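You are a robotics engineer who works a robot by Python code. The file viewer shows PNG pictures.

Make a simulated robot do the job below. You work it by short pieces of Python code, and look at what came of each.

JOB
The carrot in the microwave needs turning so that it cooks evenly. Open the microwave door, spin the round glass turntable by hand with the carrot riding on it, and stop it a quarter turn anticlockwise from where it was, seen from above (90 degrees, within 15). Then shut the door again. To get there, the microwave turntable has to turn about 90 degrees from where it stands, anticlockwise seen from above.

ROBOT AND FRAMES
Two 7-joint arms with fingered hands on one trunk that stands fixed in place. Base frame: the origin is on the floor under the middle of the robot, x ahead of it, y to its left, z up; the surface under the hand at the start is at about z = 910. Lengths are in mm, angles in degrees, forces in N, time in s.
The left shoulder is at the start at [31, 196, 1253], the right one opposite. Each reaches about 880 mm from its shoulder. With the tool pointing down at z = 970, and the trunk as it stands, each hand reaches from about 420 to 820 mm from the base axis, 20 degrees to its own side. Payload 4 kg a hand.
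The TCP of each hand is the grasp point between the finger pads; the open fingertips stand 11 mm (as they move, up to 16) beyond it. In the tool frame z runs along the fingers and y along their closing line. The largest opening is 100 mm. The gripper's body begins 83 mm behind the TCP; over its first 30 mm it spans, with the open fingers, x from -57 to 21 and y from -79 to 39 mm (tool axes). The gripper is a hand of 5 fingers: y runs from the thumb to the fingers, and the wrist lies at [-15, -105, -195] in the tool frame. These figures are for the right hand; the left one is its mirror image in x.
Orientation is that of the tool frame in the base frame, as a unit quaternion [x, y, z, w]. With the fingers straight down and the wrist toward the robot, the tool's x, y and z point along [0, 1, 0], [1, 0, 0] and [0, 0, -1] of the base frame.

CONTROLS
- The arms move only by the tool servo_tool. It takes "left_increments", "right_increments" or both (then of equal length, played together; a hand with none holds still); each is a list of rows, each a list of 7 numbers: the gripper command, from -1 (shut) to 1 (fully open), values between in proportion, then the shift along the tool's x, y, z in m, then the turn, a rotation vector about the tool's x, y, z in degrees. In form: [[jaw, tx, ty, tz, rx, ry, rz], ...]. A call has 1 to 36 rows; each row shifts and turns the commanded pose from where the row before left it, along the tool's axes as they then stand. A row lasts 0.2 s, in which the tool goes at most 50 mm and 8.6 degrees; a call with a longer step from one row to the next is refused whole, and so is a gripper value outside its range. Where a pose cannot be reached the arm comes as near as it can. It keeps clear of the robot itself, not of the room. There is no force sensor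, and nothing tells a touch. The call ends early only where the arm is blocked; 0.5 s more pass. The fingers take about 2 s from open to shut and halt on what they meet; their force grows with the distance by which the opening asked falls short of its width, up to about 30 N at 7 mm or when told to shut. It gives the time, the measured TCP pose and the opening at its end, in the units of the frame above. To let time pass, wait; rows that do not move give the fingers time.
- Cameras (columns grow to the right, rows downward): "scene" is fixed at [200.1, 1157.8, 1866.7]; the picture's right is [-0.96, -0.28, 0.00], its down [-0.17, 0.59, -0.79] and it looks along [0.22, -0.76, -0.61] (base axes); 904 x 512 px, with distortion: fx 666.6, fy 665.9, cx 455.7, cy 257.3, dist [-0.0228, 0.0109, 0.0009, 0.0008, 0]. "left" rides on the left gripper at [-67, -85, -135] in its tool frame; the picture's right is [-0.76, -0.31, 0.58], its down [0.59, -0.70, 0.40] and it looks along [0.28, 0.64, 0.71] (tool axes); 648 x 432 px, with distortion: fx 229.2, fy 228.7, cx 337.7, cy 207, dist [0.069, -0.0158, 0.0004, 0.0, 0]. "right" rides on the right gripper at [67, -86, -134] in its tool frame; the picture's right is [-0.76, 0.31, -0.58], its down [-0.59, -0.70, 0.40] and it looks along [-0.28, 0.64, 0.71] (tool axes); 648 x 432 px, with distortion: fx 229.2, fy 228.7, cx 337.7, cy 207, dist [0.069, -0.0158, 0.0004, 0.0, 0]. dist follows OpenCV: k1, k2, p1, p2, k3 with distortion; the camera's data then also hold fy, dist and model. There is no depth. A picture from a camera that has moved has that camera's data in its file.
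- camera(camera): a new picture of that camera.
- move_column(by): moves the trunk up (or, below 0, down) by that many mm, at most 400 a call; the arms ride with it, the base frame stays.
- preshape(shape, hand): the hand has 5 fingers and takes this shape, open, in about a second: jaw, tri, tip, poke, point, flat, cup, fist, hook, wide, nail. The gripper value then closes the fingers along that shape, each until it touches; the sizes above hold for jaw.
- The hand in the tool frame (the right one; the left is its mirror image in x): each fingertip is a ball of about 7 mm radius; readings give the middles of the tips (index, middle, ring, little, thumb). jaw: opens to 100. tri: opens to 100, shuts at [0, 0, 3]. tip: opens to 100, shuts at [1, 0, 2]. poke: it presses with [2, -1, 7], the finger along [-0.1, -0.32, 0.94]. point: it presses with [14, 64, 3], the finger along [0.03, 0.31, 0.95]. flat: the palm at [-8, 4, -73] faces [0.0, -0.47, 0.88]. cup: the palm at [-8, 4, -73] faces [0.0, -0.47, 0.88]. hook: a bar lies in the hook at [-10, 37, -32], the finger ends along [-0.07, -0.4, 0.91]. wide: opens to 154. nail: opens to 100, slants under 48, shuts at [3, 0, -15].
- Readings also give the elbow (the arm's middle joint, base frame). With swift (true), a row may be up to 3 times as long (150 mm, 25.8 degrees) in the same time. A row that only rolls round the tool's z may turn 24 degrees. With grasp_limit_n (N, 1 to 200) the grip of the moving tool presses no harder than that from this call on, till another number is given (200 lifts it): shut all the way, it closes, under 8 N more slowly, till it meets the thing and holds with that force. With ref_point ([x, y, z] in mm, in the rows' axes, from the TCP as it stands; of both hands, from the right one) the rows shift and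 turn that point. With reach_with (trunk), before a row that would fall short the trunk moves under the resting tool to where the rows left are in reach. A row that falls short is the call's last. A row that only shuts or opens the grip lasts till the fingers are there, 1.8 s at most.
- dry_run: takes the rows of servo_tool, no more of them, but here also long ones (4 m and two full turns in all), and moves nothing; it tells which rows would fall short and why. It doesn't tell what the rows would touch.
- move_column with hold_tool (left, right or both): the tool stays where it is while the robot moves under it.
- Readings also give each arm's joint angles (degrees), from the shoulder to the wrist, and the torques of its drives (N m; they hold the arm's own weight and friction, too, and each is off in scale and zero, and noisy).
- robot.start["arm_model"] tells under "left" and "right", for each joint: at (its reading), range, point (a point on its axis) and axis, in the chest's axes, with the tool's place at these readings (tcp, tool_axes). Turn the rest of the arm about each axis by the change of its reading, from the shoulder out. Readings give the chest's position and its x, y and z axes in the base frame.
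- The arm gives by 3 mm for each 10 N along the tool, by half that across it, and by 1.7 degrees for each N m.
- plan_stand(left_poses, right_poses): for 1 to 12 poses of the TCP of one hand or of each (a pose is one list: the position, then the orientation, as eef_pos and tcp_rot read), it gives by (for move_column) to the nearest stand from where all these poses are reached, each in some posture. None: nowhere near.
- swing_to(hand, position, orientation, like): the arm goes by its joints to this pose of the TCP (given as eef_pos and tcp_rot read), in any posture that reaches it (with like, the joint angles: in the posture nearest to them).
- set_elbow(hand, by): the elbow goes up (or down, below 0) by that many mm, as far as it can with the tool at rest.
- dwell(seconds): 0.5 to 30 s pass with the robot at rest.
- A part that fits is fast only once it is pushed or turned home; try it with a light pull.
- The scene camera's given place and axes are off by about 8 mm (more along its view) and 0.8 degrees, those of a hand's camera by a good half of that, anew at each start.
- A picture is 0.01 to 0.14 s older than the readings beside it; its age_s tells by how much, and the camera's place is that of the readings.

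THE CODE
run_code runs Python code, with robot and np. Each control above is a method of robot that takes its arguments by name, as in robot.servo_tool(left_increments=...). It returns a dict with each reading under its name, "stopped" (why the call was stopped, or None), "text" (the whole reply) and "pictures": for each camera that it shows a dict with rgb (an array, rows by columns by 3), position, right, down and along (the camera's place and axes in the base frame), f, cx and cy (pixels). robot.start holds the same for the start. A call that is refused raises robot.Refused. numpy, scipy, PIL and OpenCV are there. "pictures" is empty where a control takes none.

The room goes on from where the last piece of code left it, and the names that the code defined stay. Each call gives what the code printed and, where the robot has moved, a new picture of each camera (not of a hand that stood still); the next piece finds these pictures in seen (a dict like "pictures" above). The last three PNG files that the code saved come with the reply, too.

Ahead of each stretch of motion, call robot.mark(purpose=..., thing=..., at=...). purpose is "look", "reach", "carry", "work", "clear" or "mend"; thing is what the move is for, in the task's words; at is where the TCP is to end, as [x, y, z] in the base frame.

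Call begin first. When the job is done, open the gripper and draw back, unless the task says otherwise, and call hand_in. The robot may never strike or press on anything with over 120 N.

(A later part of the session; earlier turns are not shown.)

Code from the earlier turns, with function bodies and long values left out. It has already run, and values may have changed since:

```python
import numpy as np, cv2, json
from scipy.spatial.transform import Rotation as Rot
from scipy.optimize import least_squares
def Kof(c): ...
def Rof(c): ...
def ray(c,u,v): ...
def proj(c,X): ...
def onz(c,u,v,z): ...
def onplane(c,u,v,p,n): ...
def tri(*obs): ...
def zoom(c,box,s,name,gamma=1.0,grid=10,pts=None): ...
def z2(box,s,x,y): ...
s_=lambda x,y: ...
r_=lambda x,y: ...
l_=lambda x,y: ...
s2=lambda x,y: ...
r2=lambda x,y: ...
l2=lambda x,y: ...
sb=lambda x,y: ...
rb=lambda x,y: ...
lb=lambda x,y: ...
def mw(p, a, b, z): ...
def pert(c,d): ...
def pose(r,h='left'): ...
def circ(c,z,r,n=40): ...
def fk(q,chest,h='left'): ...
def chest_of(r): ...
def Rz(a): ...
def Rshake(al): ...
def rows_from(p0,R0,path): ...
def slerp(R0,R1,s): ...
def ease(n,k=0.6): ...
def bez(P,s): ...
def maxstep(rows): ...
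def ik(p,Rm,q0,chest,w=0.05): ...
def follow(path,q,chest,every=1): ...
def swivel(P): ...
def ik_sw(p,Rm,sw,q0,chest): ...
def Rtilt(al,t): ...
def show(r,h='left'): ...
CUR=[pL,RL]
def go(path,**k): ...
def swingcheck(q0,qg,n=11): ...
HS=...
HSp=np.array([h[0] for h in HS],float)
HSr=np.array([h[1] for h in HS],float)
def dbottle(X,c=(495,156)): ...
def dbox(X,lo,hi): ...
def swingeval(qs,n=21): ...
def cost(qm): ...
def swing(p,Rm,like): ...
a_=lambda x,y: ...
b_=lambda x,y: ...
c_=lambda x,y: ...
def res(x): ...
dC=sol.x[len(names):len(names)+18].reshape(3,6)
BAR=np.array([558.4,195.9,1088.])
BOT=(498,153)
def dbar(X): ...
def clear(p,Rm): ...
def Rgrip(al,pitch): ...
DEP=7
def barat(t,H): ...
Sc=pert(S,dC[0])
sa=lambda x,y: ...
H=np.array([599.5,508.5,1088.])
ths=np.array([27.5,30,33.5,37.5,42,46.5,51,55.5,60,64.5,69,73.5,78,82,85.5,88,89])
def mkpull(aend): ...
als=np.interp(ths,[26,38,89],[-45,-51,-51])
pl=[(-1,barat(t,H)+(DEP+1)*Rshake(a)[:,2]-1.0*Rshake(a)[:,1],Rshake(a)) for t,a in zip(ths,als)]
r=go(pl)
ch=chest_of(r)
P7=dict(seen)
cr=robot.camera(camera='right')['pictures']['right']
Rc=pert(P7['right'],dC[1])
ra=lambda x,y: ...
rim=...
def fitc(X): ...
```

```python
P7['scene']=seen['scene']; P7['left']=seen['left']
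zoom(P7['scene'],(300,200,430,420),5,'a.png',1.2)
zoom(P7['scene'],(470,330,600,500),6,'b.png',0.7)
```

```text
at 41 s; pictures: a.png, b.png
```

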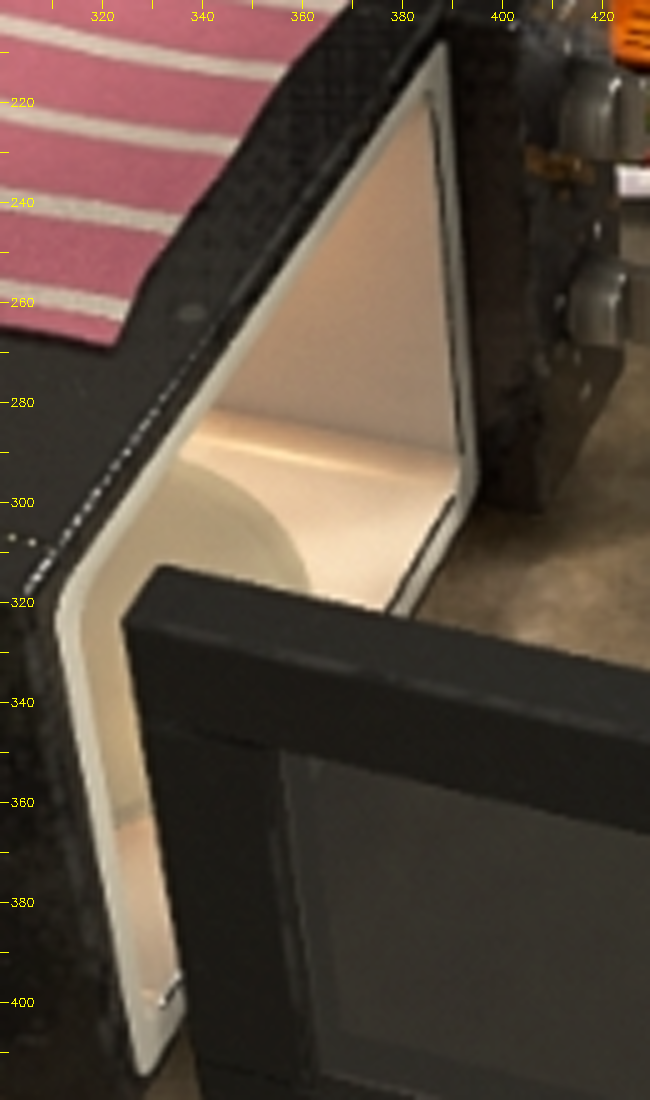

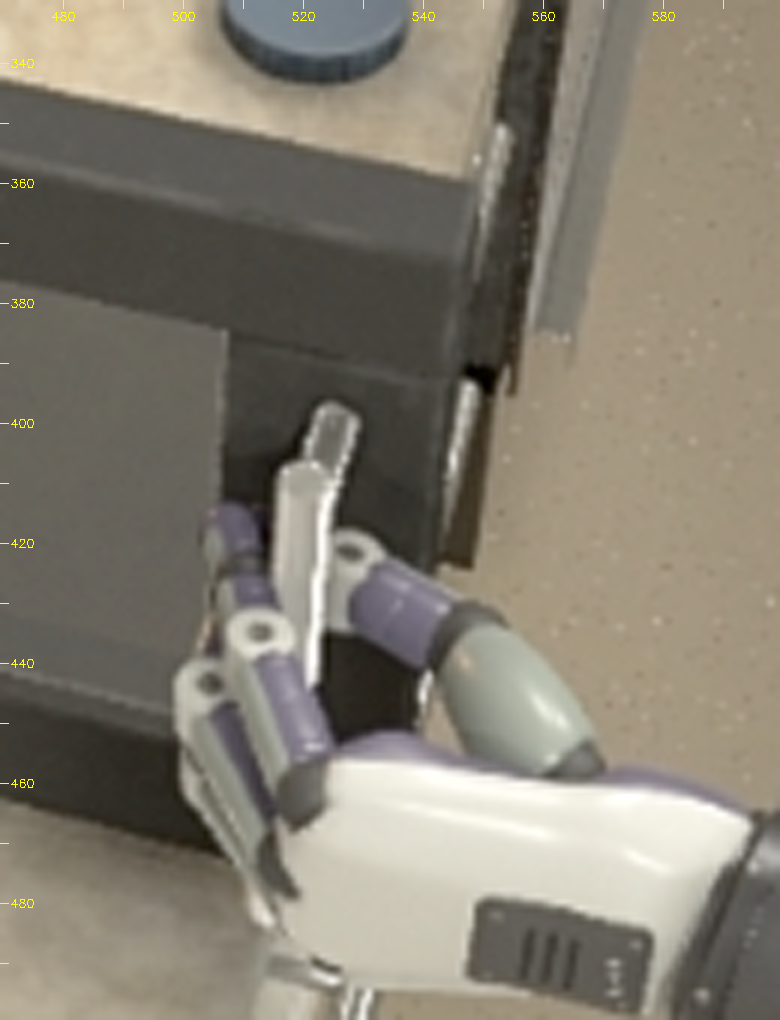

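```python
sa=lambda x,y:z2((300,200),5,x,y); sb2=lambda x,y:z2((470,330),6,x,y)
rimS=[(182,457),(225,477),(265,510),(295,550),(312,590),(120,826),(148,817)]
for z in (960,965,970,975,980,985):
    X=np.array([onz(Rc,*ra(*q),z) for q in rim]); cc,e=fitc(X)
    Y=np.array([onz(Sc,*sa(*q),z) for q in rimS]); print(z,cc,np.hypot(Y[:,0]-cc[0],Y[:,1]-cc[1])-cc[2])
print('free edge outer',onz(Sc,*sb2(458,258),1177.4),'inner',onz(Sc,*sb2(472,181),1177.4),'handle',onz(Sc,*sb2(303,474),1137))
for n,(x,y) in {'cav TR':(428,98),'cav BR':(458,475),'cav BL':(152,1005)}.items(): print(n,onplane(Sc,*sa(x,y),[625,400,0],[1,0,0]))
p,Rm=pose(r); cl=pert(P7['left'],dC[2]); print('bar top from left',onz(cl,378,206,1137))
```

```text
960 [766.5 337.6 122. ] [ 13.8  13.1  10.8   9.    8.4 -10.9  -8.2]
965 [762.  335.1 120.6] [ 7.3  6.7  4.8  3.8  4.  -7.  -4.8]
970 [757.5 332.6 119.3] [ 0.8  0.3 -1.2 -1.3 -0.1 -2.7 -1.2]
975 [752.9 330.1 117.9] [-5.7 -6.1 -7.  -6.3 -4.   1.9  2.9]
980 [748.4 327.7 116.5] [-12.2 -12.5 -12.8 -11.1  -7.5   6.8   7.3]
985 [743.8 325.2 115.2] [-18.7 -18.8 -18.5 -15.6 -10.8  12.   12. ]
free edge outer [ 261.6  511.2 1177.4] inner [ 262.7  486.2 1177.4] handle [ 287.6  549.8 1137. ]
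cav TR [ 625.   187.4 1153.3]
cav BR [625.  187.1 964.2]
cav BL [625.  486.4 970.8]
bar top from left [ 269.5  555.7 1137. ]
at 41 s; pictures: none, as the robot has not moved
```

```python
def doorpts(X,t):  # into the shut door's frame
    return (X-H)@Rz(t).T+H
def ddoor(X,t):
    Y=doorpts(X,t); d1=dbox(Y,[599,171,930],[625,509,1178])
    d2=np.hypot(np.hypot(Y[:,0]-BAR[0],Y[:,1]-BAR[1]),np.maximum(0,Y[:,2]-1138))-7
    return d1,d2
def dmw(X):
    bs=[([625,60,915],[912,510,965]),([625,60,1153],[912,510,1182]),([625,480,915],[912,510,1182]),([625,60,915],[912,187,1182]),([597,60,915],[630,171,1182]),([565,90,950],[600,145,1130])]
    return np.min([dbox(X,a,b) for a,b in bs],0)
def check(path,q,t,HP=None,HR=None,every=2):
    HP=HSp if HP is None else HP; HR=HSr if HR is None else HR
    q=np.array(q,float)
    for i,(g,p,Rm) in enumerate(path):
        q,e=ik(p,Rm,q,ch); P=fk(q,ch)[2]
        X=p+HP@Rm.T; A=np.array([P[3]+(P[5]-P[3])*s for s in np.linspace(0,1,8)]); AR=np.linspace(62,48,8)
        XX=np.vstack([X,A]); RR=np.r_[HR,AR]; d1,d2=ddoor(XX,t)
        if i%every==0 or i==len(path)-1:
            print(i,np.round(p),np.round(q),'e%.0f'%e,'elb',np.round(P[3]),'door %.0f bar %.0f mw %.0f bot %.0f top %.0f'%((d1-RR).min(),(d2-RR).min(),(dmw(XX)-RR).min(),(dbottle(XX,BOT)-RR).min(),(dbox(XX,[250,-900,0],[920,1500,917])-RR).min()))
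    return q
Re=CUR[1]; pe=CUR[0]; pa=pose(r)[0]
GO=-0.42
rel=[(GO,pa+3*Re[:,1],Re)]+[(GO,pa+3*Re[:,1]-d*Re[:,2],Re) for d in (10,24)]
p_r=pa+3*Re[:,1]-38*Re[:,2]
from scipy.interpolate import CubicSpline
def spline(W,n,k=0.3):
    W=np.array(W,float); d=np.r_[0,np.cumsum(np.linalg.norm(np.diff(W,axis=0),axis=1))]; cs=CubicSpline(d/d[-1],W,bc_type='natural'); s=ease(n,k); return cs(s),s
Rlook=Rtilt(0,25); LOOK=np.array([575,378,1015.])
W=[rel[-1][1],p_r,[235,572,1086],[208,530,1080],[215,470,1068],[275,420,1050],[400,388,1030],LOOK]
pp,ss=spline(W,22,0.3)
Rmid=Rtilt(-5,45)@Rot.from_euler('z',0,degrees=True).as_matrix()
out=[(GO if s<0.15 else GO, p_,slerp(Re,Rlook,(lambda u:u)(np.clip((s-.2)/.78,0,1)))) for p_,s in zip(pp,ss)]
path=rel+out; print(maxstep(rows_from(*CUR,path)))
q=check(path,r['left_joint angles'],90.3,every=1)
print(robot.dry_run(left_increments=rows_from(*CUR,path))['text'])
```

```text
(np.float64(29.6), np.float64(6.1))
0 [ 296.  540. 1089.] [-37.  33.  64. 102. 131. -56.  16.] e0 elb [-131.  405. 1019.] door 2 bar 11 mw 302 bot 402 top 114
1 [ 289.  548. 1089.] [-37.  33.  65. 100. 132. -57.  16.] e0 elb [-131.  406. 1021.] door 10 bar 11 mw 309 bot 412 top 115
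2 [ 280.  559. 1089.] [-37.  33.  66.  98. 133. -59.  15.] e0 elb [-131.  408. 1023.] door 21 bar 11 mw 320 bot 426 top 115
3 [ 268.  572. 1089.] [-37.  34.  68.  95. 134. -62.  14.] e0 elb [-132.  411. 1025.] door 36 bar 19 mw 335 bot 444 top 115
4 [ 247.  575. 1087.] [-39.  32.  70.  94. 135. -65.  13.] e0 elb [-140.  405. 1026.] door 49 bar 26 mw 356 bot 457 top 116
5 [ 227.  567. 1085.] [-40.  29.  72.  96. 135. -66.  13.] e0 elb [-154.  391. 1024.] door 58 bar 32 mw 374 bot 461 top 115
6 [ 213.  547. 1082.] [-42.  26.  73. 101. 135. -66.  13.] e0 elb [-168.  372. 1021.] door 48 bar 37 mw 384 bot 452 top 115
7 [ 207.  522. 1079.] [-43.  22.  72. 106. 135. -65.  13.] e0 elb [-180.  350. 1016.] door 33 bar 45 mw 388 bot 434 top 113
8 [ 207.  496. 1074.] [-44.  19.  72. 111. 132. -64.  11.] e0 elb [-188.  336. 1015.] door 24 bar 47 mw 387 bot 413 top 113
9 [ 215.  471. 1068.] [-44.  17.  71. 116. 128. -62.   9.] e0 elb [-192.  326. 1013.] door 16 bar 49 mw 380 bot 388 top 109
10 [ 230.  450. 1062.] [-44.  17.  69. 121. 124. -59.   7.] e0 elb [-192.  323. 1011.] door 2 bar 47 mw 364 bot 360 top 104
11 [ 252.  432. 1055.] [-44.  18.  66. 124. 118. -56.   7.] e0 elb [-187.  329. 1010.] door -10 bar 46 mw 343 bot 332 top 101
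12 [ 278.  419. 1049.] [-43.  21.  63. 127. 111. -52.   7.] e0 elb [-179.  343. 1010.] door -11 bar 42 mw 317 bot 303 top 99
13 [ 305.  408. 1044.] [-42.  24.  59. 129. 103. -48.   9.] e0 elb [-167.  361. 1012.] door -14 bar 46 mw 291 bot 276 top 98
14 [ 332.  400. 1039.] [-40.  29.  55. 130.  95. -45.  12.] e0 elb [-150.  383. 1015.] door -14 bar 46 mw 265 bot 253 top 98
15 [ 359.  394. 1035.] [-38.  33.  51. 130.  85. -43.  16.] e0 elb [-129.  404. 1017.] door -8 bar 54 mw 238 bot 233 top 99
16 [ 387.  390. 1032.] [-34.  38.  46. 130.  76. -43.  20.] e0 elb [-103.  423. 1018.] door -10 bar 54 mw 212 bot 217 top 94
17 [ 414.  386. 1028.] [-29.  42.  41. 129.  68. -44.  23.] e0 elb [ -75.  440. 1020.] door -10 bar 51 mw 186 bot 204 top 90
18 [ 440.  384. 1026.] [-24.  45.  35. 127.  60. -45.  25.] e0 elb [ -46.  453. 1024.] door -16 bar 48 mw 161 bot 195 top 87
19 [ 466.  382. 1023.] [-18.  49.  29. 125.  54. -47.  27.] e0 elb [ -17.  465. 1029.] door -7 bar 53 mw 138 bot 189 top 84
20 [ 491.  381. 1021.] [-11.  52.  22. 123.  49. -48.  28.] e0 elb [  12.  473. 1035.] door 3 bar 64 mw 115 bot 183 top 82
21 [ 514.  380. 1019.] [ -4.  53.  15. 120.  44. -50.  27.] e0 elb [  39.  477. 1039.] door 2 bar 66 mw 95 bot 166 top 80
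22 [ 536.  379. 1018.] [  3.  54.   8. 117.  41. -52.  26.] e0 elb [  64.  477. 1041.] door 4 bar 67 mw 78 bot 148 top 78
23 [ 557.  379. 1016.] [ 10.  53.   2. 114.  38. -53.  24.] e0 elb [  88.  473. 1042.] door 2 bar 65 mw 65 bot 133 top 77
24 [ 575.  378. 1015.] [ 15.  52.  -2. 111.  37. -54.  22.] e0 elb [ 107.  468. 1040.] door 2 bar 65 mw 54 bot 124 top 76
every row is in reach
left fingertips at the last pose, as now bent (base frame): [[585.0, 373.0, 1016.0], [579.0, 389.0, 1014.0], [581.0, 405.0, 1019.0], [581.0, 420.0, 1030.0], [577.0, 378.0, 1016.0]]
at 41 s; pictures: scene
```

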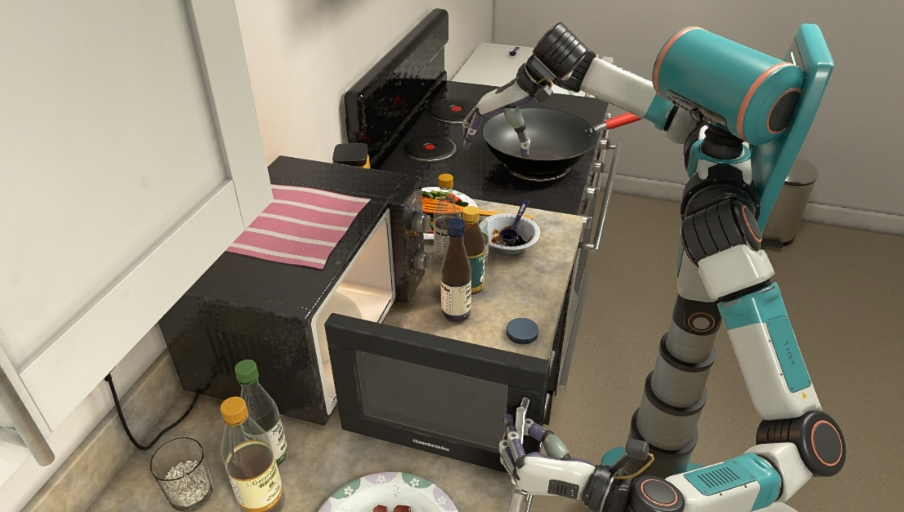

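```python
def Rblend(yaw,s,tilt=25):
    return Rz(yaw)@slerp(Rshake(-37),Rtilt(0,tilt),s)
LOOK=np.array([580,360,1012.])
W=[rel[-1][1],p_r,[235,572,1084],[205,525,1074],[208,455,1058],[265,385,1038],[400,345,1020],LOOK]
pp,ss=spline(W,23,0.3)
out=[(GO,p_,Rblend(np.interp(s,[0,.12,.5,1],[-14,-14,5,5]),np.clip((s-.25)/.75,0,1))) for p_,s in zip(pp,ss)]
path=rel+out; print(maxstep(rows_from(*CUR,path)))
q=check(path,r['left_joint angles'],90.3,every=1)
print(robot.dry_run(left_increments=rows_from(*CUR,path))['text'])
```

```text
(np.float64(30.3), np.float64(6.2))
0 [ 296.  540. 1089.] [-37.  33.  64. 102. 131. -56.  16.] e0 elb [-131.  405. 1019.] door 2 bar 11 mw 302 bot 402 top 114
1 [ 289.  548. 1089.] [-37.  33.  65. 100. 132. -57.  16.] e0 elb [-131.  406. 1021.] door 10 bar 11 mw 309 bot 412 top 115
2 [ 280.  559. 1089.] [-37.  33.  66.  98. 133. -59.  15.] e0 elb [-131.  408. 1023.] door 21 bar 11 mw 320 bot 426 top 115
3 [ 267.  572. 1089.] [-37.  34.  68.  95. 134. -62.  14.] e0 elb [-132.  411. 1025.] door 36 bar 19 mw 335 bot 444 top 115
4 [ 246.  575. 1086.] [-39.  32.  70.  94. 135. -65.  13.] e0 elb [-141.  404. 1026.] door 49 bar 26 mw 357 bot 458 top 115
5 [ 225.  566. 1082.] [-40.  29.  72.  96. 135. -67.  12.] e0 elb [-154.  389. 1023.] door 58 bar 33 mw 375 bot 461 top 112
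6 [ 212.  546. 1078.] [-42.  24.  73. 101. 135. -65.  13.] e0 elb [-170.  365. 1018.] door 48 bar 39 mw 386 bot 451 top 111
7 [ 204.  520. 1073.] [-43.  19.  72. 108. 133. -62.  13.] e0 elb [-186.  335. 1012.] door 35 bar 48 mw 392 bot 435 top 109
8 [ 201.  494. 1068.] [-44.  14.  71. 114. 131. -59.  14.] e0 elb [-197.  305. 1007.] door 31 bar 57 mw 394 bot 415 top 106
9 [ 204.  467. 1061.] [-44.   9.  70. 120. 128. -56.  12.] e0 elb [-204.  280. 1004.] door 29 bar 64 mw 392 bot 392 top 102
10 [ 214.  442. 1054.] [-45.   6.  68. 126. 123. -53.  10.] e0 elb [-207.  262. 1001.] door 26 bar 72 mw 383 bot 365 top 96
11 [ 229.  418. 1048.] [-45.   4.  65. 131. 116. -48.   9.] e0 elb [-209.  250. 1000.] door 20 bar 78 mw 370 bot 337 top 90
12 [ 250.  397. 1042.] [-45.   4.  61. 136. 107. -44.  10.] e0 elb [-208.  247.  998.] door 21 bar 85 mw 353 bot 307 top 87
13 [ 274.  379. 1036.] [-44.   5.  56. 140.  94. -40.  14.] e0 elb [-201.  250.  992.] door 30 bar 93 mw 331 bot 277 top 86
14 [ 300.  366. 1031.] [-40.   6.  52. 142.  80. -40.  20.] e0 elb [-181.  259.  977.] door 35 bar 97 mw 304 bot 248 top 85
15 [ 328.  356. 1027.] [-34.   9.  48. 143.  68. -44.  24.] e0 elb [-152.  274.  960.] door 44 bar 104 mw 276 bot 223 top 86
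16 [ 357.  350. 1024.] [-29.  12.  44. 143.  58. -48.  26.] e0 elb [-120.  291.  946.] door 51 bar 111 mw 247 bot 200 top 87
17 [ 386.  346. 1021.] [-23.  16.  39. 141.  50. -52.  27.] e0 elb [-85. 310. 936.] door 55 bar 118 mw 218 bot 181 top 83
18 [ 415.  344. 1019.] [-17.  20.  35. 139.  44. -55.  28.] e0 elb [-51. 328. 933.] door 59 bar 123 mw 190 bot 166 top 80
19 [ 442.  345. 1017.] [-12.  23.  30. 136.  39. -58.  27.] e0 elb [-19. 346. 933.] door 53 bar 117 mw 163 bot 155 top 78
20 [ 469.  346. 1016.] [ -7.  26.  25. 133.  35. -61.  26.] e0 elb [ 12. 361. 938.] door 55 bar 115 mw 137 bot 150 top 76
21 [ 494.  348. 1015.] [ -2.  29.  20. 129.  32. -62.  24.] e0 elb [ 40. 374. 945.] door 57 bar 117 mw 114 bot 146 top 75
22 [ 518.  351. 1014.] [  3.  32.  16. 125.  29. -64.  22.] e0 elb [ 67. 385. 953.] door 59 bar 123 mw 92 bot 128 top 74
23 [ 540.  354. 1013.] [  8.  34.  12. 121.  28. -65.  20.] e0 elb [ 91. 392. 962.] door 56 bar 120 mw 74 bot 112 top 68
24 [ 561.  357. 1013.] [ 13.  35.   8. 117.  26. -65.  18.] e0 elb [113. 396. 971.] door 53 bar 115 mw 60 bot 101 top 61
25 [ 580.  360. 1012.] [ 17.  36.   4. 113.  25. -66.  16.] e0 elb [132. 399. 979.] door 48 bar 111 mw 50 bot 92 top 57
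every row is in reach
left fingertips at the last pose, as now bent (base frame): [[591.0, 356.0, 1014.0], [583.0, 371.0, 1012.0], [584.0, 388.0, 1016.0], [583.0, 403.0, 1027.0], [582.0, 360.0, 1013.0]]
at 41 s; pictures: scene
```

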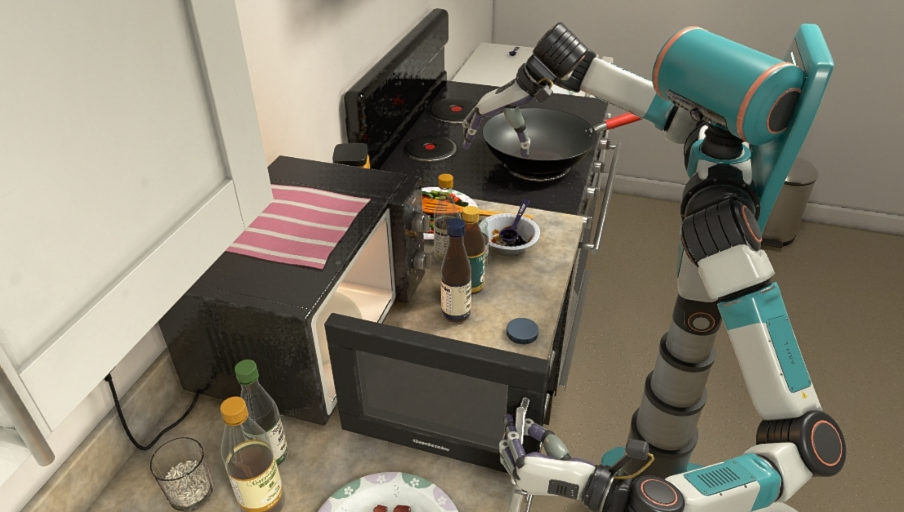

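```python
pb=pa+1.5*Re[:,1]
rel=[(-1,pb,Re),(GO,pb,Re)]+[(GO,pa+3*Re[:,1]-d*Re[:,2],Re) for d in (8,22,36)]+[(GO,np.array([255,574,1087.]),Re)]
robot.mark(purpose='clear',thing='microwave door handle',at=[255,574,1087])
r=go(rel); ch=chest_of(r)
sc=robot.camera(camera='scene')['pictures']['scene']
zoom(sc,(470,330,600,500),6,'b.png',0.7)
```

```text
stopped None t 43.4 pos [254.6, 573.3, 1087.5] w 30.5 
 q [-37.8, 32.4, 69.7, 95.1, 133.6, -63.9, 13.9] elb [-137.6, 405.0, 1023.5] 
 tau [-5.16, 8.78, 9.17, 6.31, 0.86, 0.15, 0.06] 
 tips [[-5.8, 21.6, 3.5], [11.0, 22.0, 2.4], [27.2, 22.5, 0.3], [41.7, 24.4, -10.9], [0.4, -22.0, 2.6]] chest [13.2, 0.8, 1240.3]
 err [-0.4 -0.7  0.5] [0.22, 0.08, 0.12]
at 43 s; pictures: scene, left, b.png
```

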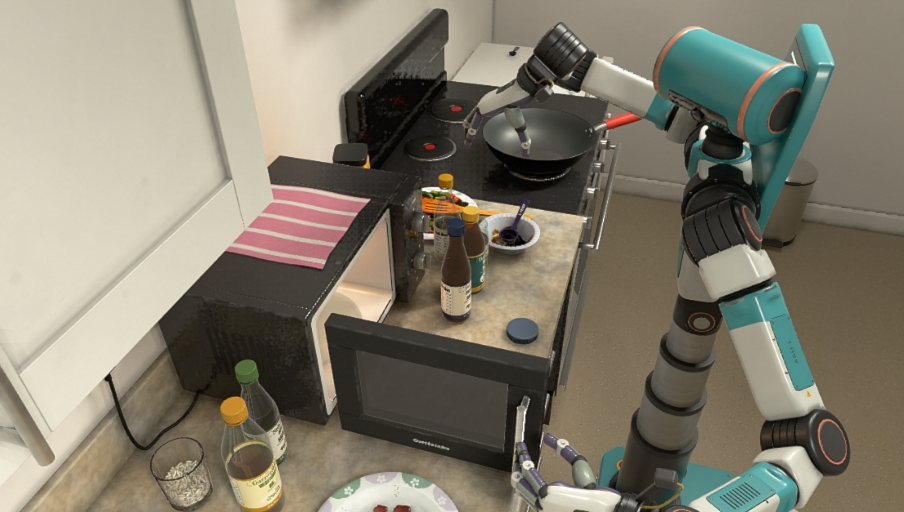

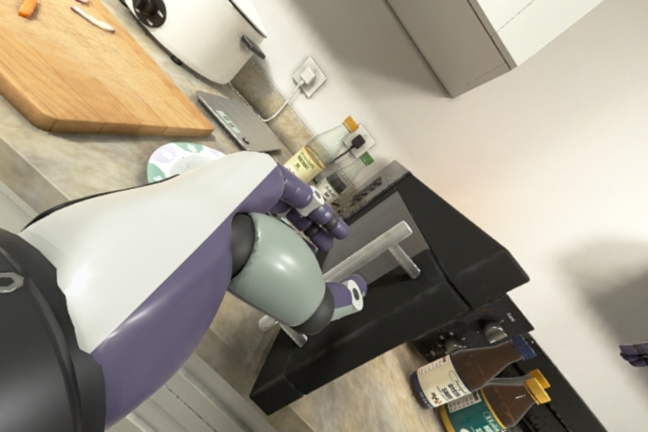

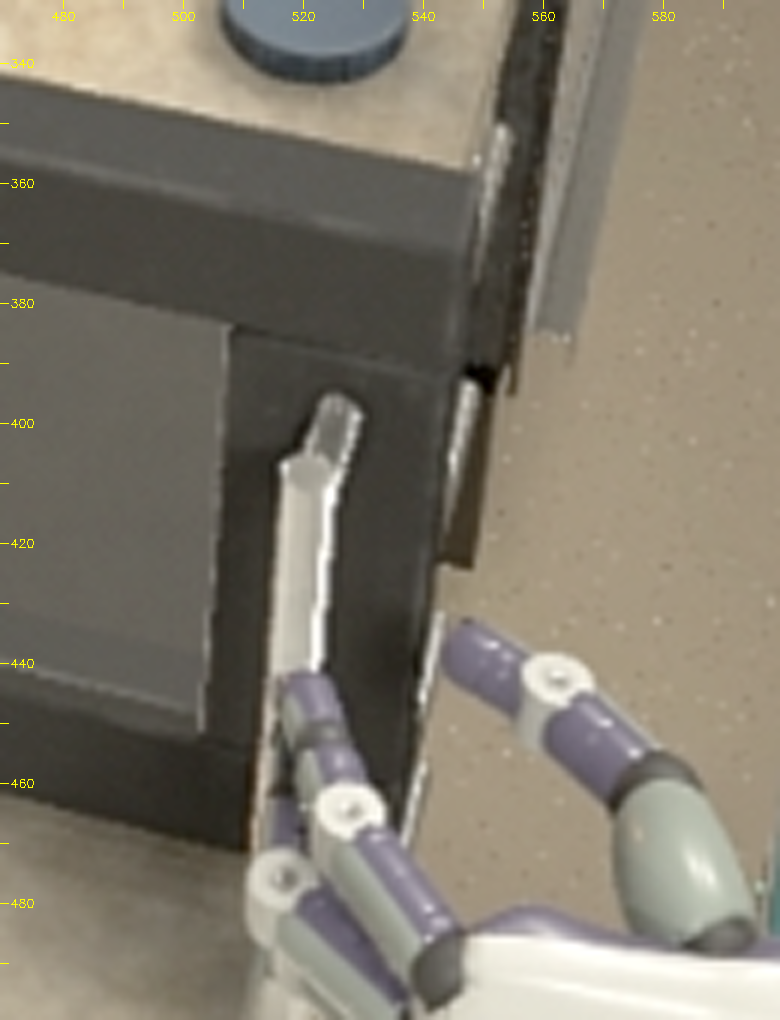

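```python
W=[CUR[0],[222,562,1082],[204,520,1073],[208,455,1058],[265,388,1036],[400,350,1018],LOOK]
pp,ss=spline(W,22,0.4)
out=[(GO,p_,Rblend(np.interp(s,[0,.07,.47,1],[-14,-14,4,5]),np.clip((s-.2)/.8,0,1))) for p_,s in zip(pp,ss)]
print(maxstep(rows_from(*CUR,out)))
q=check(out,r['left_joint angles'],90,every=2)
t=robot.dry_run(left_increments=rows_from(*CUR,out))['text'].split('\n')[0]; print(t)
if t.startswith('every'):
    robot.mark(purpose='reach',thing='glass turntable',at=[683,391,975])
    r=go(out)
    if r['stopped'] is None:
        r=robot.preshape(shape='poke',hand='left'); show(r)
    ch=chest_of(r)
```

```text
(np.float64(31.1), np.float64(6.3))
0 [ 238.  570. 1085.] [-39.  31.  71.  96. 134. -66.  13.] e0 elb [-145.  396. 1022.] door 52 bar 28 mw 363 bot 457 top 114
2 [ 210.  545. 1078.] [-41.  24.  73. 102. 134. -65.  13.] e0 elb [-170.  363. 1016.] door 50 bar 40 mw 387 bot 451 top 112
4 [ 202.  496. 1068.] [-43.  14.  72. 114. 131. -59.  14.] e0 elb [-194.  307. 1005.] door 31 bar 55 mw 394 bot 416 top 106
6 [ 212.  444. 1055.] [-44.   7.  69. 125. 123. -54.  10.] e0 elb [-204.  265.  999.] door 26 bar 69 mw 384 bot 369 top 97
8 [ 249.  400. 1040.] [-44.   4.  62. 135. 108. -46.   9.] e0 elb [-203.  249.  994.] door 16 bar 80 mw 353 bot 310 top 86
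10 [ 301.  369. 1029.] [-39.   7.  53. 141.  81. -42.  18.] e0 elb [-177.  263.  975.] door 29 bar 91 mw 302 bot 250 top 83
12 [ 360.  354. 1021.] [-28.  14.  44. 141.  59. -48.  25.] e0 elb [-115.  298.  946.] door 44 bar 104 mw 243 bot 201 top 84
14 [ 420.  349. 1017.] [-17.  21.  35. 138.  44. -56.  26.] e0 elb [-46. 335. 934.] door 50 bar 114 mw 184 bot 168 top 78
16 [ 474.  350. 1014.] [ -6.  27.  25. 131.  35. -61.  25.] e0 elb [ 18. 366. 940.] door 49 bar 108 mw 131 bot 152 top 75
18 [ 523.  354. 1013.] [  4.  32.  15. 124.  30. -64.  21.] e0 elb [ 72. 387. 955.] door 56 bar 118 mw 88 bot 126 top 73
20 [ 563.  358. 1012.] [ 13.  35.   7. 117.  26. -65.  17.] e0 elb [115. 396. 971.] door 50 bar 113 mw 58 bot 100 top 60
21 [ 580.  360. 1012.] [ 17.  36.   4. 113.  25. -66.  16.] e0 elb [133. 398. 979.] door 46 bar 110 mw 50 bot 92 top 56
every row is in reach
stopped None t 48.3 pos [582.2, 361.2, 1013.5] w 30.5 
 q [16.3, 40.8, 0.0, 112.4, 25.5, -61.9, 21.2] elb [124.7, 420.2, 1006.1] 
 tau [13.87, 7.17, 8.51, 7.73, -0.27, 1.06, 0.13] 
 tips [[-5.8, 21.6, 3.5], [11.0, 22.0, 2.4], [27.2, 22.5, 0.3], [41.7, 24.4, -10.9], [0.4, -22.0, 2.6]] chest [11.5, 0.4, 1249.5]
 err [2.2 1.2 1.5] [0.07, -0.02, -0.08]
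stopped None t 49.9 pos [581.0, 359.6, 1013.0] w 0.2 
 q [16.2, 40.7, 0.0, 112.4, 25.5, -61.9, 21.2] elb [124.7, 420.2, 1006.1] 
 tau [14.27, 7.82, 8.4, 7.27, -0.3, 0.86, 0.04] 
 tips [[-2.4, 6.4, 2.7], [9.0, -8.0, -25.0], [24.2, -12.5, -33.5], [36.8, -13.2, -41.2], [-10.7, 0.4, -35.9]] chest [11.5, 0.4, 1249.5]
at 50 s; pictures: scene, left
```

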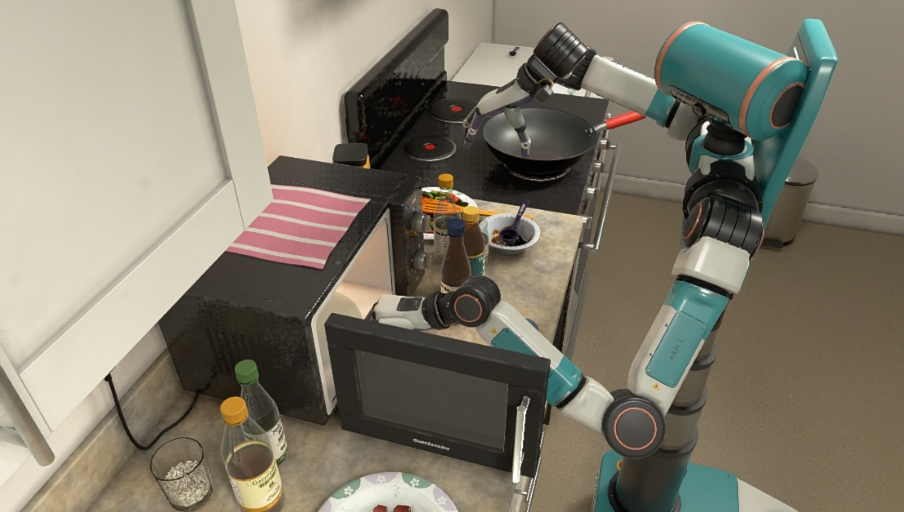

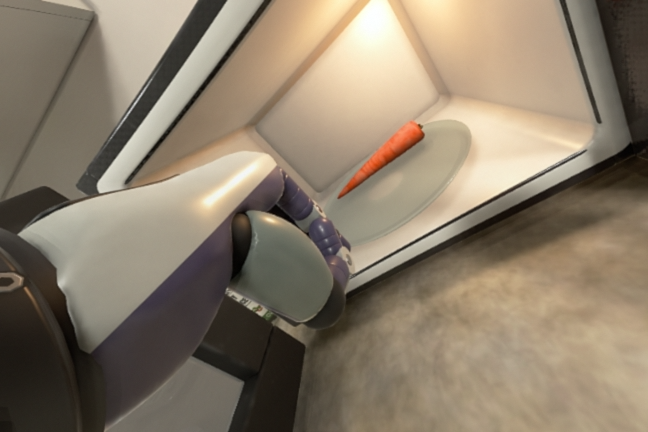

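```python
P8=dict(seen); P8['right']=robot.camera(camera='right')['pictures']['right']
c=P8['left']; cl=pert(c,dC[2])
zoom(c,(320,100,500,270),7,'a.png',1.3)
zoom(c,(320,100,500,270),7,'b.png',1.3,pts=proj(cl,circ((757.5,332.6),970,119.3,90)))
zoom(P8['right'],(0,0,300,260),4,'c.png',0.9)
```

```text
at 50 s; pictures: a.png, b.png, c.png
```

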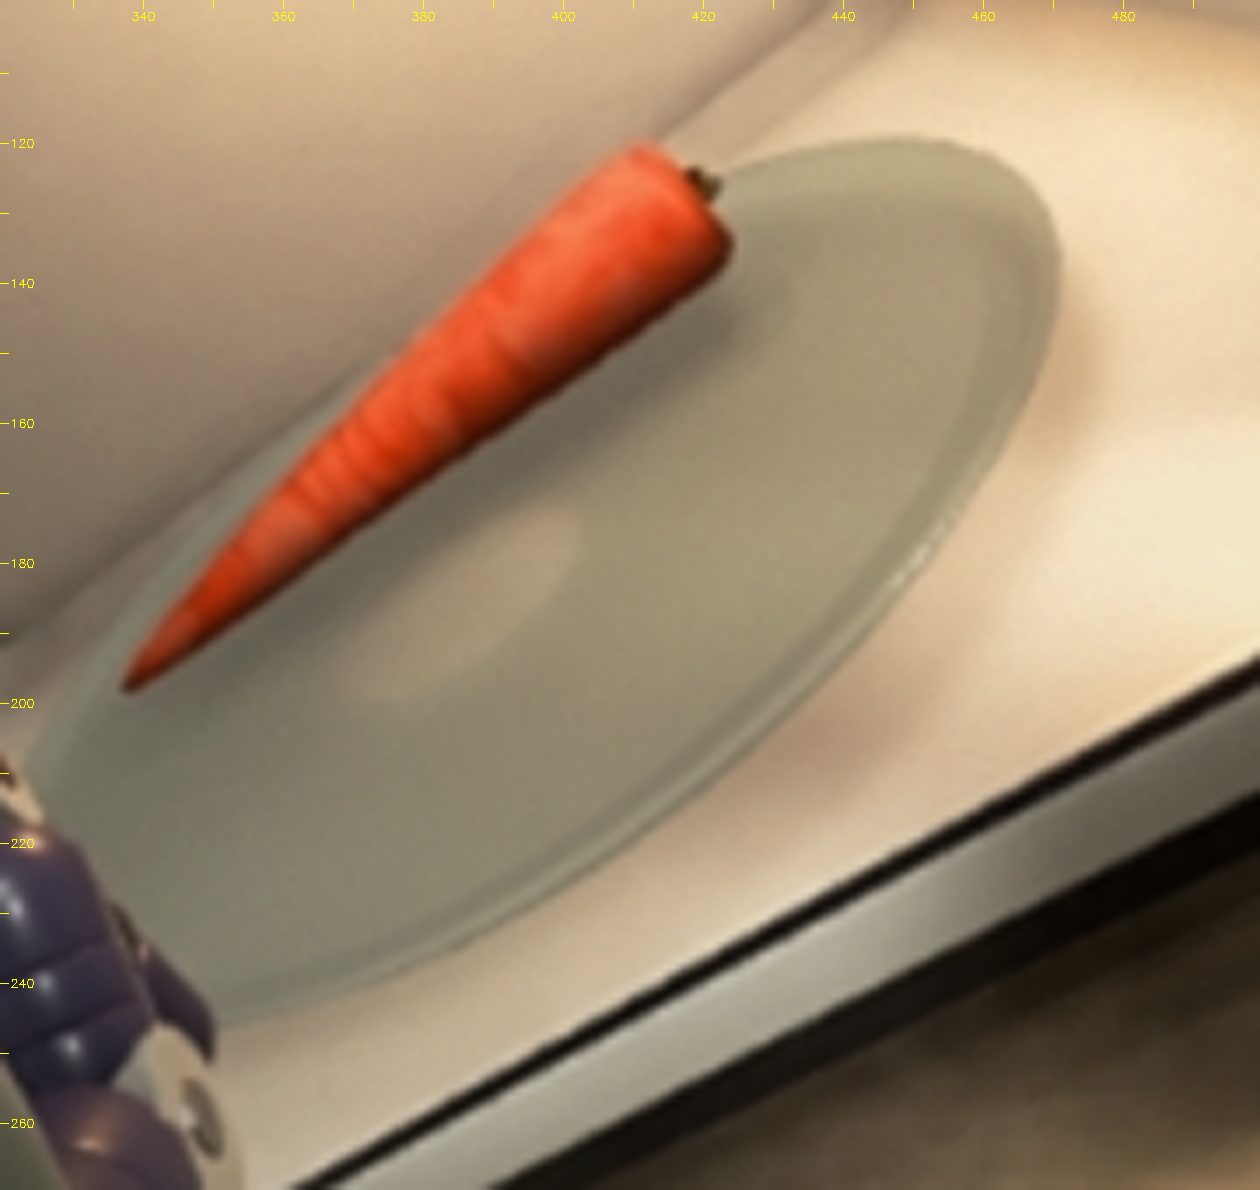

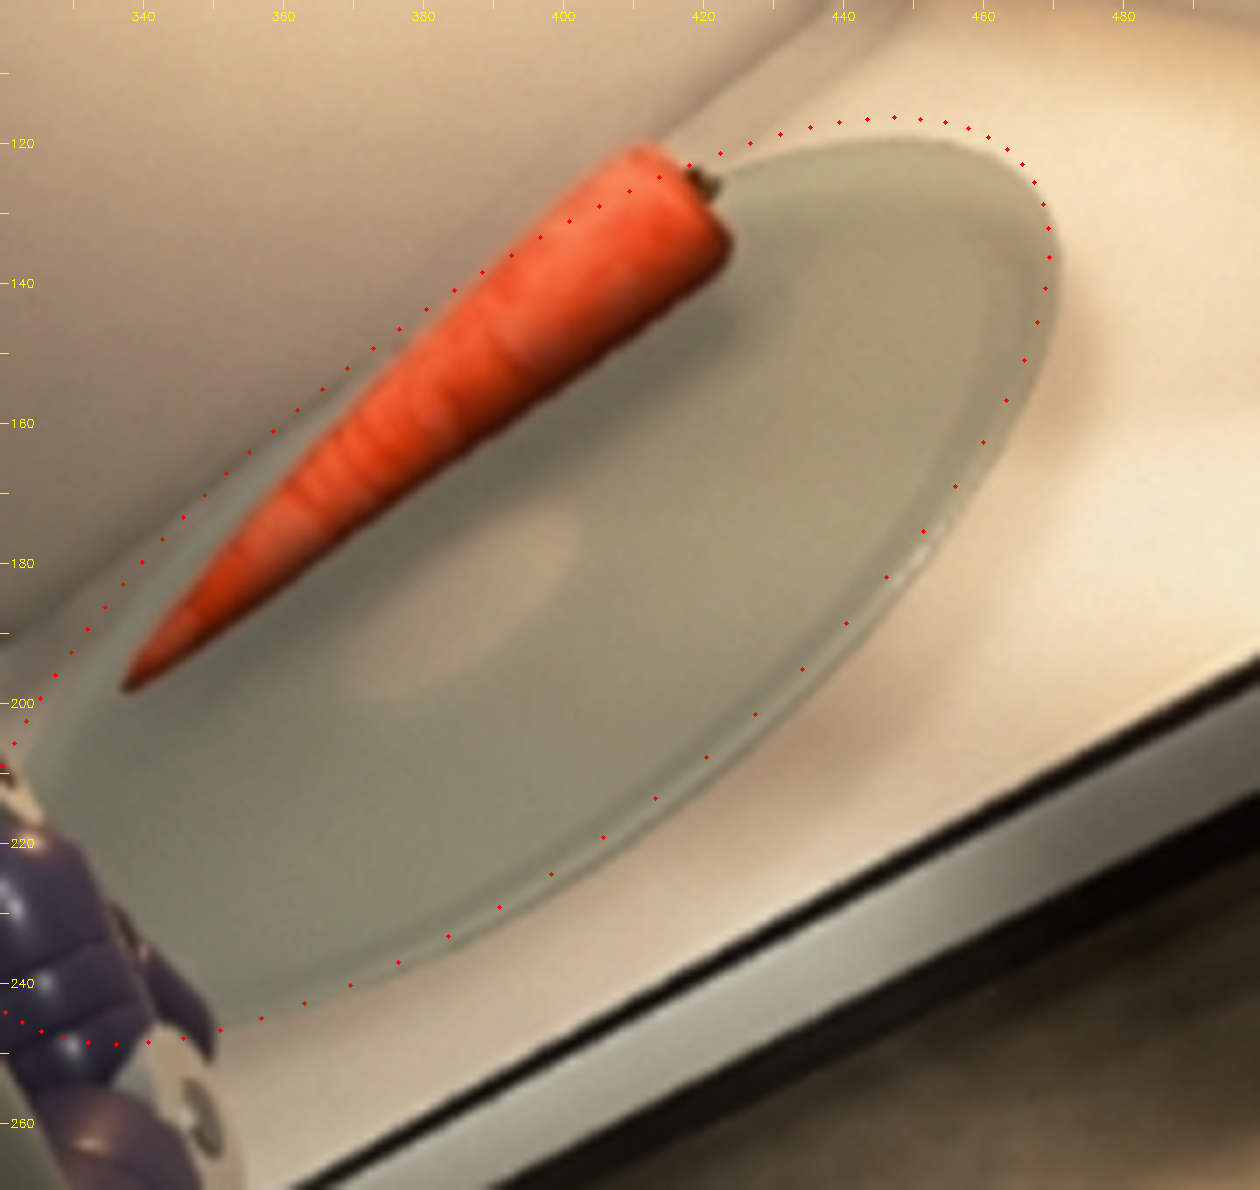

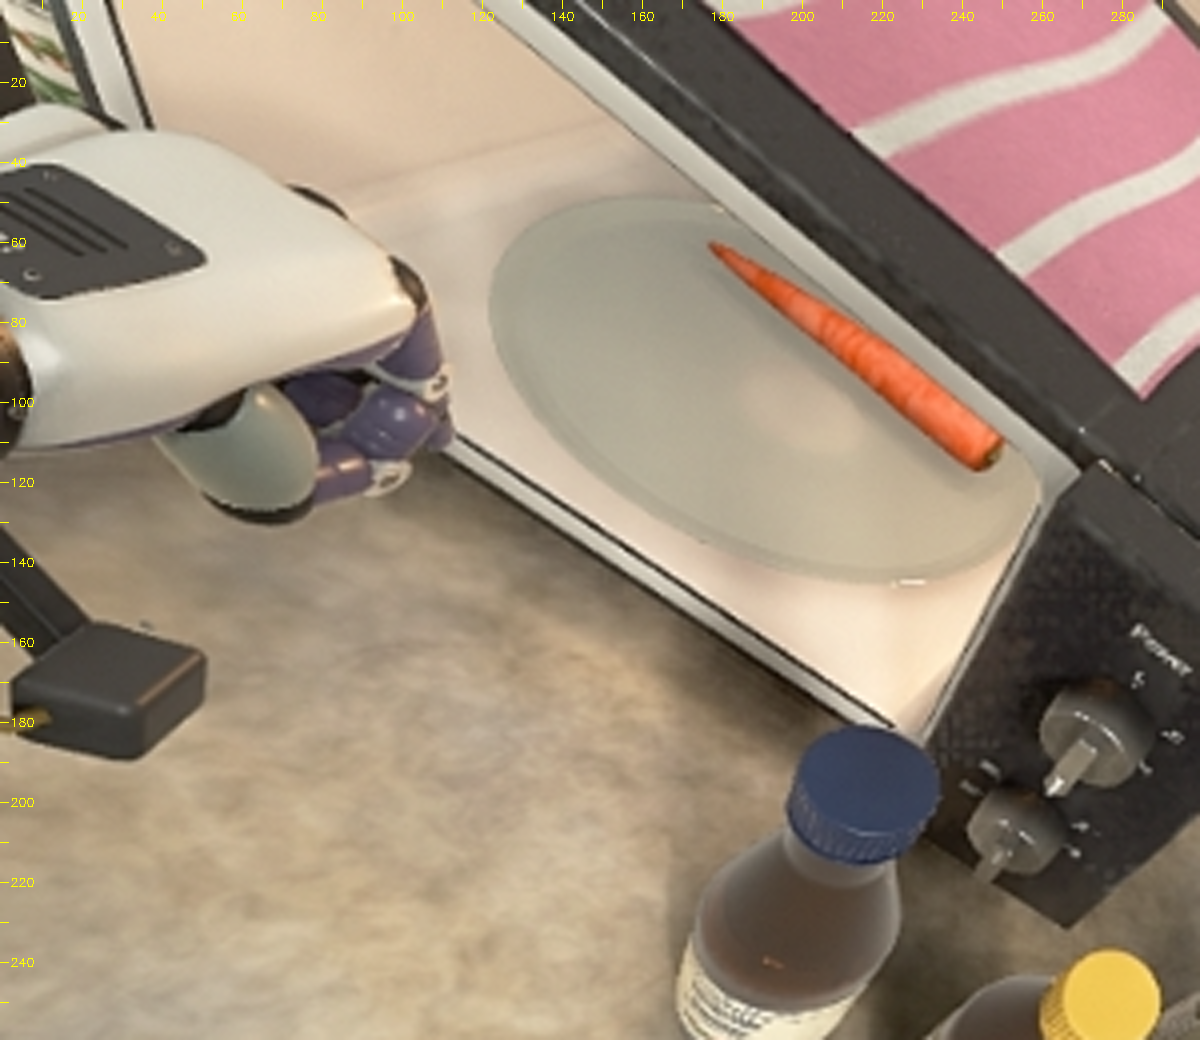

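```python
la=lambda x,y:z2((320,100),7,x,y)
Rc=pert(P8['right'],dC[1])
farL=[(725,177),(780,156),(850,140),(910,136),(970,146),(1020,172),(1050,210),(1060,260),(30,762),(90,658),(180,545),(270,447),(345,378)]
nearL=[(1050,350),(1010,450),(950,540),(860,660),(760,755),(640,845),(520,915),(400,972),(300,1008),(230,1025)]
farR=[(500,255),(540,215),(600,198),(660,197),(1037,487)]
nearR=[(489,300),(495,345),(520,400),(570,462),(640,515),(720,552),(800,574),(880,583),(950,575),(1000,555),(1030,522)]
def rr(v,dz):
    cx,cy,R_,zt=v; o=[]
    for cam,f,pts,z in ((cl,la,farL,zt),(cl,la,nearL,zt-dz),(Rc,ra,farR,zt),(Rc,ra,nearR,zt-dz)):
        C=proj(cam,circ((cx,cy),z,R_,2000))
        for q in pts:
            uv=np.array(f(*q)); X=onz(cam,*uv,z); sg=np.sign(np.hypot(X[0]-cx,X[1]-cy)-R_)
            i=np.argmin(np.linalg.norm(C-uv,axis=1)); tg=C[(i+1)%2000]-C[i-1]; tg/=np.linalg.norm(tg); d=uv-C[i]
            o.append(d[0]*tg[1]-d[1]*tg[0])
    return np.array(o)
for dz in (0,2,4,6):
    s=least_squares(rr,[758,333,119,968],args=(dz,),diff_step=1e-4); print(dz,s.x,round(np.sqrt(np.mean(s.fun**2)),2))
tip0=tri((cl,*la(123,690)),(Rc,*ra(709,243))); stem0=tri((cl,*la(712,180)),(Rc,*ra(992,457))); print('tip',tip0,'stem',stem0)
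print('hub',tri((cl,*la(462,605)),(Rc,*ra(803,408))))
d=tip0[0]-stem0[0]; print('carrot dir',np.degrees(np.arctan2(d[1],d[0])),np.linalg.norm(d))
innerL=[(760,222),(850,198),(920,195),(980,225),(992,300),(960,400),(900,510),(800,645),(680,765),(540,868),(400,940),(280,983)]
for z in (955,958,961,964,967): print(z,fitc(np.array([onz(cl,*la(*q),z) for q in innerL])))
print('sill',onplane(cl,*la(800,905),[625,0,0],[1,0,0]),onplane(cl,*la(800,1025),[625,0,0],[1,0,0]))
```

```text
0 [765.8 334.2 122.3 962.7] 1.14
2 [765.3 333.9 121.5 964. ] 1.2
4 [765.  333.7 120.7 965.2] 1.37
6 [764.9 333.5 120.1 966.4] 1.6
tip (array([807.5, 416.9, 963.1]), [2.6, 2.6]) stem (array([797.8, 248.6, 980. ]), [3.0, 3.0])
hub (array([764.8, 333.4, 950.6]), [3.1, 3.1])
carrot dir 86.70729183230831 169.50126398209167
955 (array([772.1, 331.6, 109.1]), np.float64(4.523954474689802))
958 (array([765.6, 330.6, 106.8]), np.float64(4.4292695925605585))
961 (array([759. , 329.5, 104.5]), np.float64(4.334583930721564))
964 (array([752.5, 328.5, 102.3]), np.float64(4.239895595054392))
967 (array([745.9, 327.4, 100. ]), np.float64(4.14521130671811))
sill [625.  300.3 956.6] [625.  309.8 939.6]
at 50 s; pictures: none, as the robot has not moved
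```

```python
C=np.array([765,333.5]); RAD=92; TIP=np.array([-2.4,6.4,2.7])
PK=[((9,-8,-25),8),((24,-12,-33),8),((37,-13,-41),8),((-11,0,-36),8),((9,15,-18),10),((26,12,-25),10),((42,8,-35),10),((-5,22,-20),10),((-8,-20,-35),12),((-6,-38,-55),17),((-5,-30,-75),24)]+HS[12:]
PKp=np.array([h[0] for h in PK],float);PKr=np.array([h[1] for h in PK],float)
def dmw(X):
    bs=[([625,60,915],[912,510,953]),([625,60,1150],[912,510,1182]),([625,480,915],[912,510,1182]),([625,60,915],[912,187,1182]),([597,60,915],[630,171,1182]),([565,90,950],[600,145,1130])]
    return np.min([dbox(X,a,b) for a,b in bs],0)
A0=141
def platepose(az,ztip):
    Rm=Rtilt(np.interp(az,[A0,A0+90],[8,-8]),25)
    t=np.array([C[0]+RAD*np.cos(np.radians(az)),C[1]+RAD*np.sin(np.radians(az)),ztip+7]); return t-Rm@TIP,Rm
pc,Rcn=platepose(A0,958)
print(pc,CUR[0])
inn=[(1,bez([CUR[0],[640,378,1012],pc+[0,0,45],pc+[0,0,6]],s),slerp(CUR[1],Rcn,min(1,s*1.2))) for s in ease(9,0.7)]+[(1,pc+[0,0,d],Rcn) for d in (3,1.2,0)]
stroke=[(1,)+platepose(A0+90*s,956) for s in ease(18,0.7)]
print(maxstep(rows_from(*CUR,inn)))
q=check(inn+stroke,r['left_joint angles'],90,PKp,PKr,every=2)
print(robot.dry_run(left_increments=rows_from(*CUR,inn+stroke))['text'])
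```

```text
[686.3 392.8 964.7] [ 580.  360. 1012.]
(np.float64(21.0), np.float64(0.5))
0 [ 590.  363. 1012.] [ 18.  40.  -1. 110.  25. -61.  21.] e0 elb [ 131.  418. 1005.] door 34 bar 97 mw 67 bot 92 top 73
2 [ 627.  374. 1011.] [ 24.  39.  -4. 102.  25. -59.  18.] e0 elb [ 161.  409. 1011.] door 29 bar 93 mw 50 bot 97 top 63
4 [ 664.  386. 1003.] [ 31.  36.  -7.  92.  24. -56.  16.] e0 elb [ 190.  397. 1019.] door 33 bar 93 mw 38 bot 111 top 56
6 [683. 392. 986.] [ 33.  35.  -8.  86.  23. -52.  15.] e0 elb [ 203.  388. 1020.] door 37 bar 98 mw 33 bot 117 top 51
8 [686. 393. 971.] [ 32.  34.  -8.  84.  22. -50.  14.] e0 elb [ 202.  384. 1016.] door 40 bar 101 mw 29 bot 116 top 48
10 [686. 393. 966.] [ 32.  34.  -8.  83.  22. -49.  14.] e0 elb [ 201.  383. 1015.] door 41 bar 101 mw 24 bot 114 top 48
12 [684. 390. 963.] [ 32.  34.  -8.  84.  22. -49.  14.] e0 elb [ 199.  383. 1013.] door 42 bar 102 mw 21 bot 111 top 47
14 [678. 381. 963.] [ 30.  34.  -9.  86.  23. -49.  14.] e0 elb [ 193.  385. 1010.] door 43 bar 102 mw 21 bot 102 top 46
16 [671. 366. 963.] [ 29.  34.  -9.  88.  24. -50.  14.] e0 elb [ 187.  385. 1007.] door 45 bar 105 mw 21 bot 89 top 44
18 [667. 347. 963.] [ 28.  34. -10.  91.  24. -50.  14.] e0 elb [ 185.  384. 1004.] door 49 bar 110 mw 21 bot 73 top 43
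20 [667. 326. 963.] [ 29.  33. -11.  92.  25. -50.  13.] e0 elb [ 187.  380. 1002.] door 53 bar 116 mw 21 bot 58 top 41
22 [671. 306. 963.] [ 30.  32. -13.  91.  26. -50.  12.] e0 elb [ 193.  374. 1002.] door 58 bar 122 mw 21 bot 44 top 40
24 [680. 288. 963.] [ 32.  31. -14.  90.  27. -50.  10.] e0 elb [ 203.  367. 1004.] door 64 bar 127 mw 21 bot 36 top 37
26 [690. 275. 963.] [ 34.  30. -16.  87.  28. -49.   8.] e0 elb [ 213.  361. 1008.] door 69 bar 131 mw 21 bot 33 top 36
28 [698. 267. 963.] [ 35.  29. -17.  85.  30. -48.   7.] e0 elb [ 221.  357. 1011.] door 70 bar 134 mw 21 bot 34 top 36
29 [701. 265. 963.] [ 36.  29. -17.  84.  30. -48.   6.] e0 elb [ 224.  356. 1012.] door 71 bar 135 mw 21 bot 34 top 37
every row is in reach
left fingertips at the last pose, as now bent (base frame): [[707.0, 262.0, 964.0], [684.0, 277.0, 982.0], [679.0, 293.0, 987.0], [677.0, 306.0, 994.0], [684.0, 257.0, 995.0]]
at 50 s; pictures: scene
```

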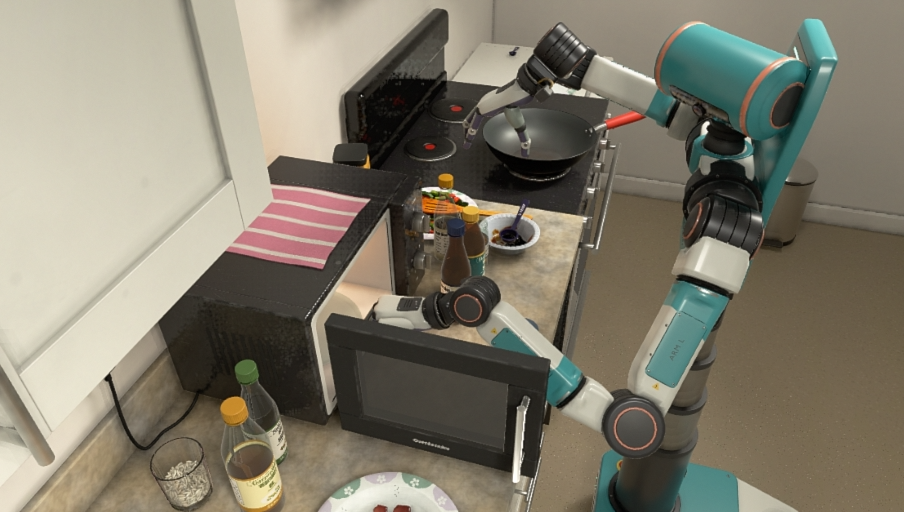

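```python
robot.mark(purpose='reach',thing='glass turntable',at=[float(x) for x in pc])
r=go(inn); ch=chest_of(r)
print('fk',fk(r['left_joint angles'],ch)[0])
c=robot.camera(camera='left')['pictures']['left']; cr=robot.camera(camera='right')['pictures']['right']
zoom(c,(280,60,560,320),4,'a.png',1.1)
zoom(cr,(60,0,280,180),5,'b.png',0.9)
```

```text
stopped None t 52.5 pos [686.2, 391.9, 968.0] w 0.2 
 q [32.0, 34.0, -8.5, 83.6, 22.4, -48.7, 14.5] elb [200.3, 384.0, 1016.6] 
 tau [16.98, 5.54, 5.44, 6.23, -0.08, 0.36, 0.01] 
 tips [[-3.3, 1.7, 0.3], [8.8, -11.6, -31.5], [22.9, -16.8, -40.9], [34.4, -15.7, -47.8], [-6.3, -3.0, -39.4]] chest [11.0, 0.1, 1249.5]
 err [-0.1 -0.9  3.3] [0.02, -0.29, -0.11]
fk [685.5 392.5 968. ]
at 52 s; pictures: scene, left, a.png, b.png
```

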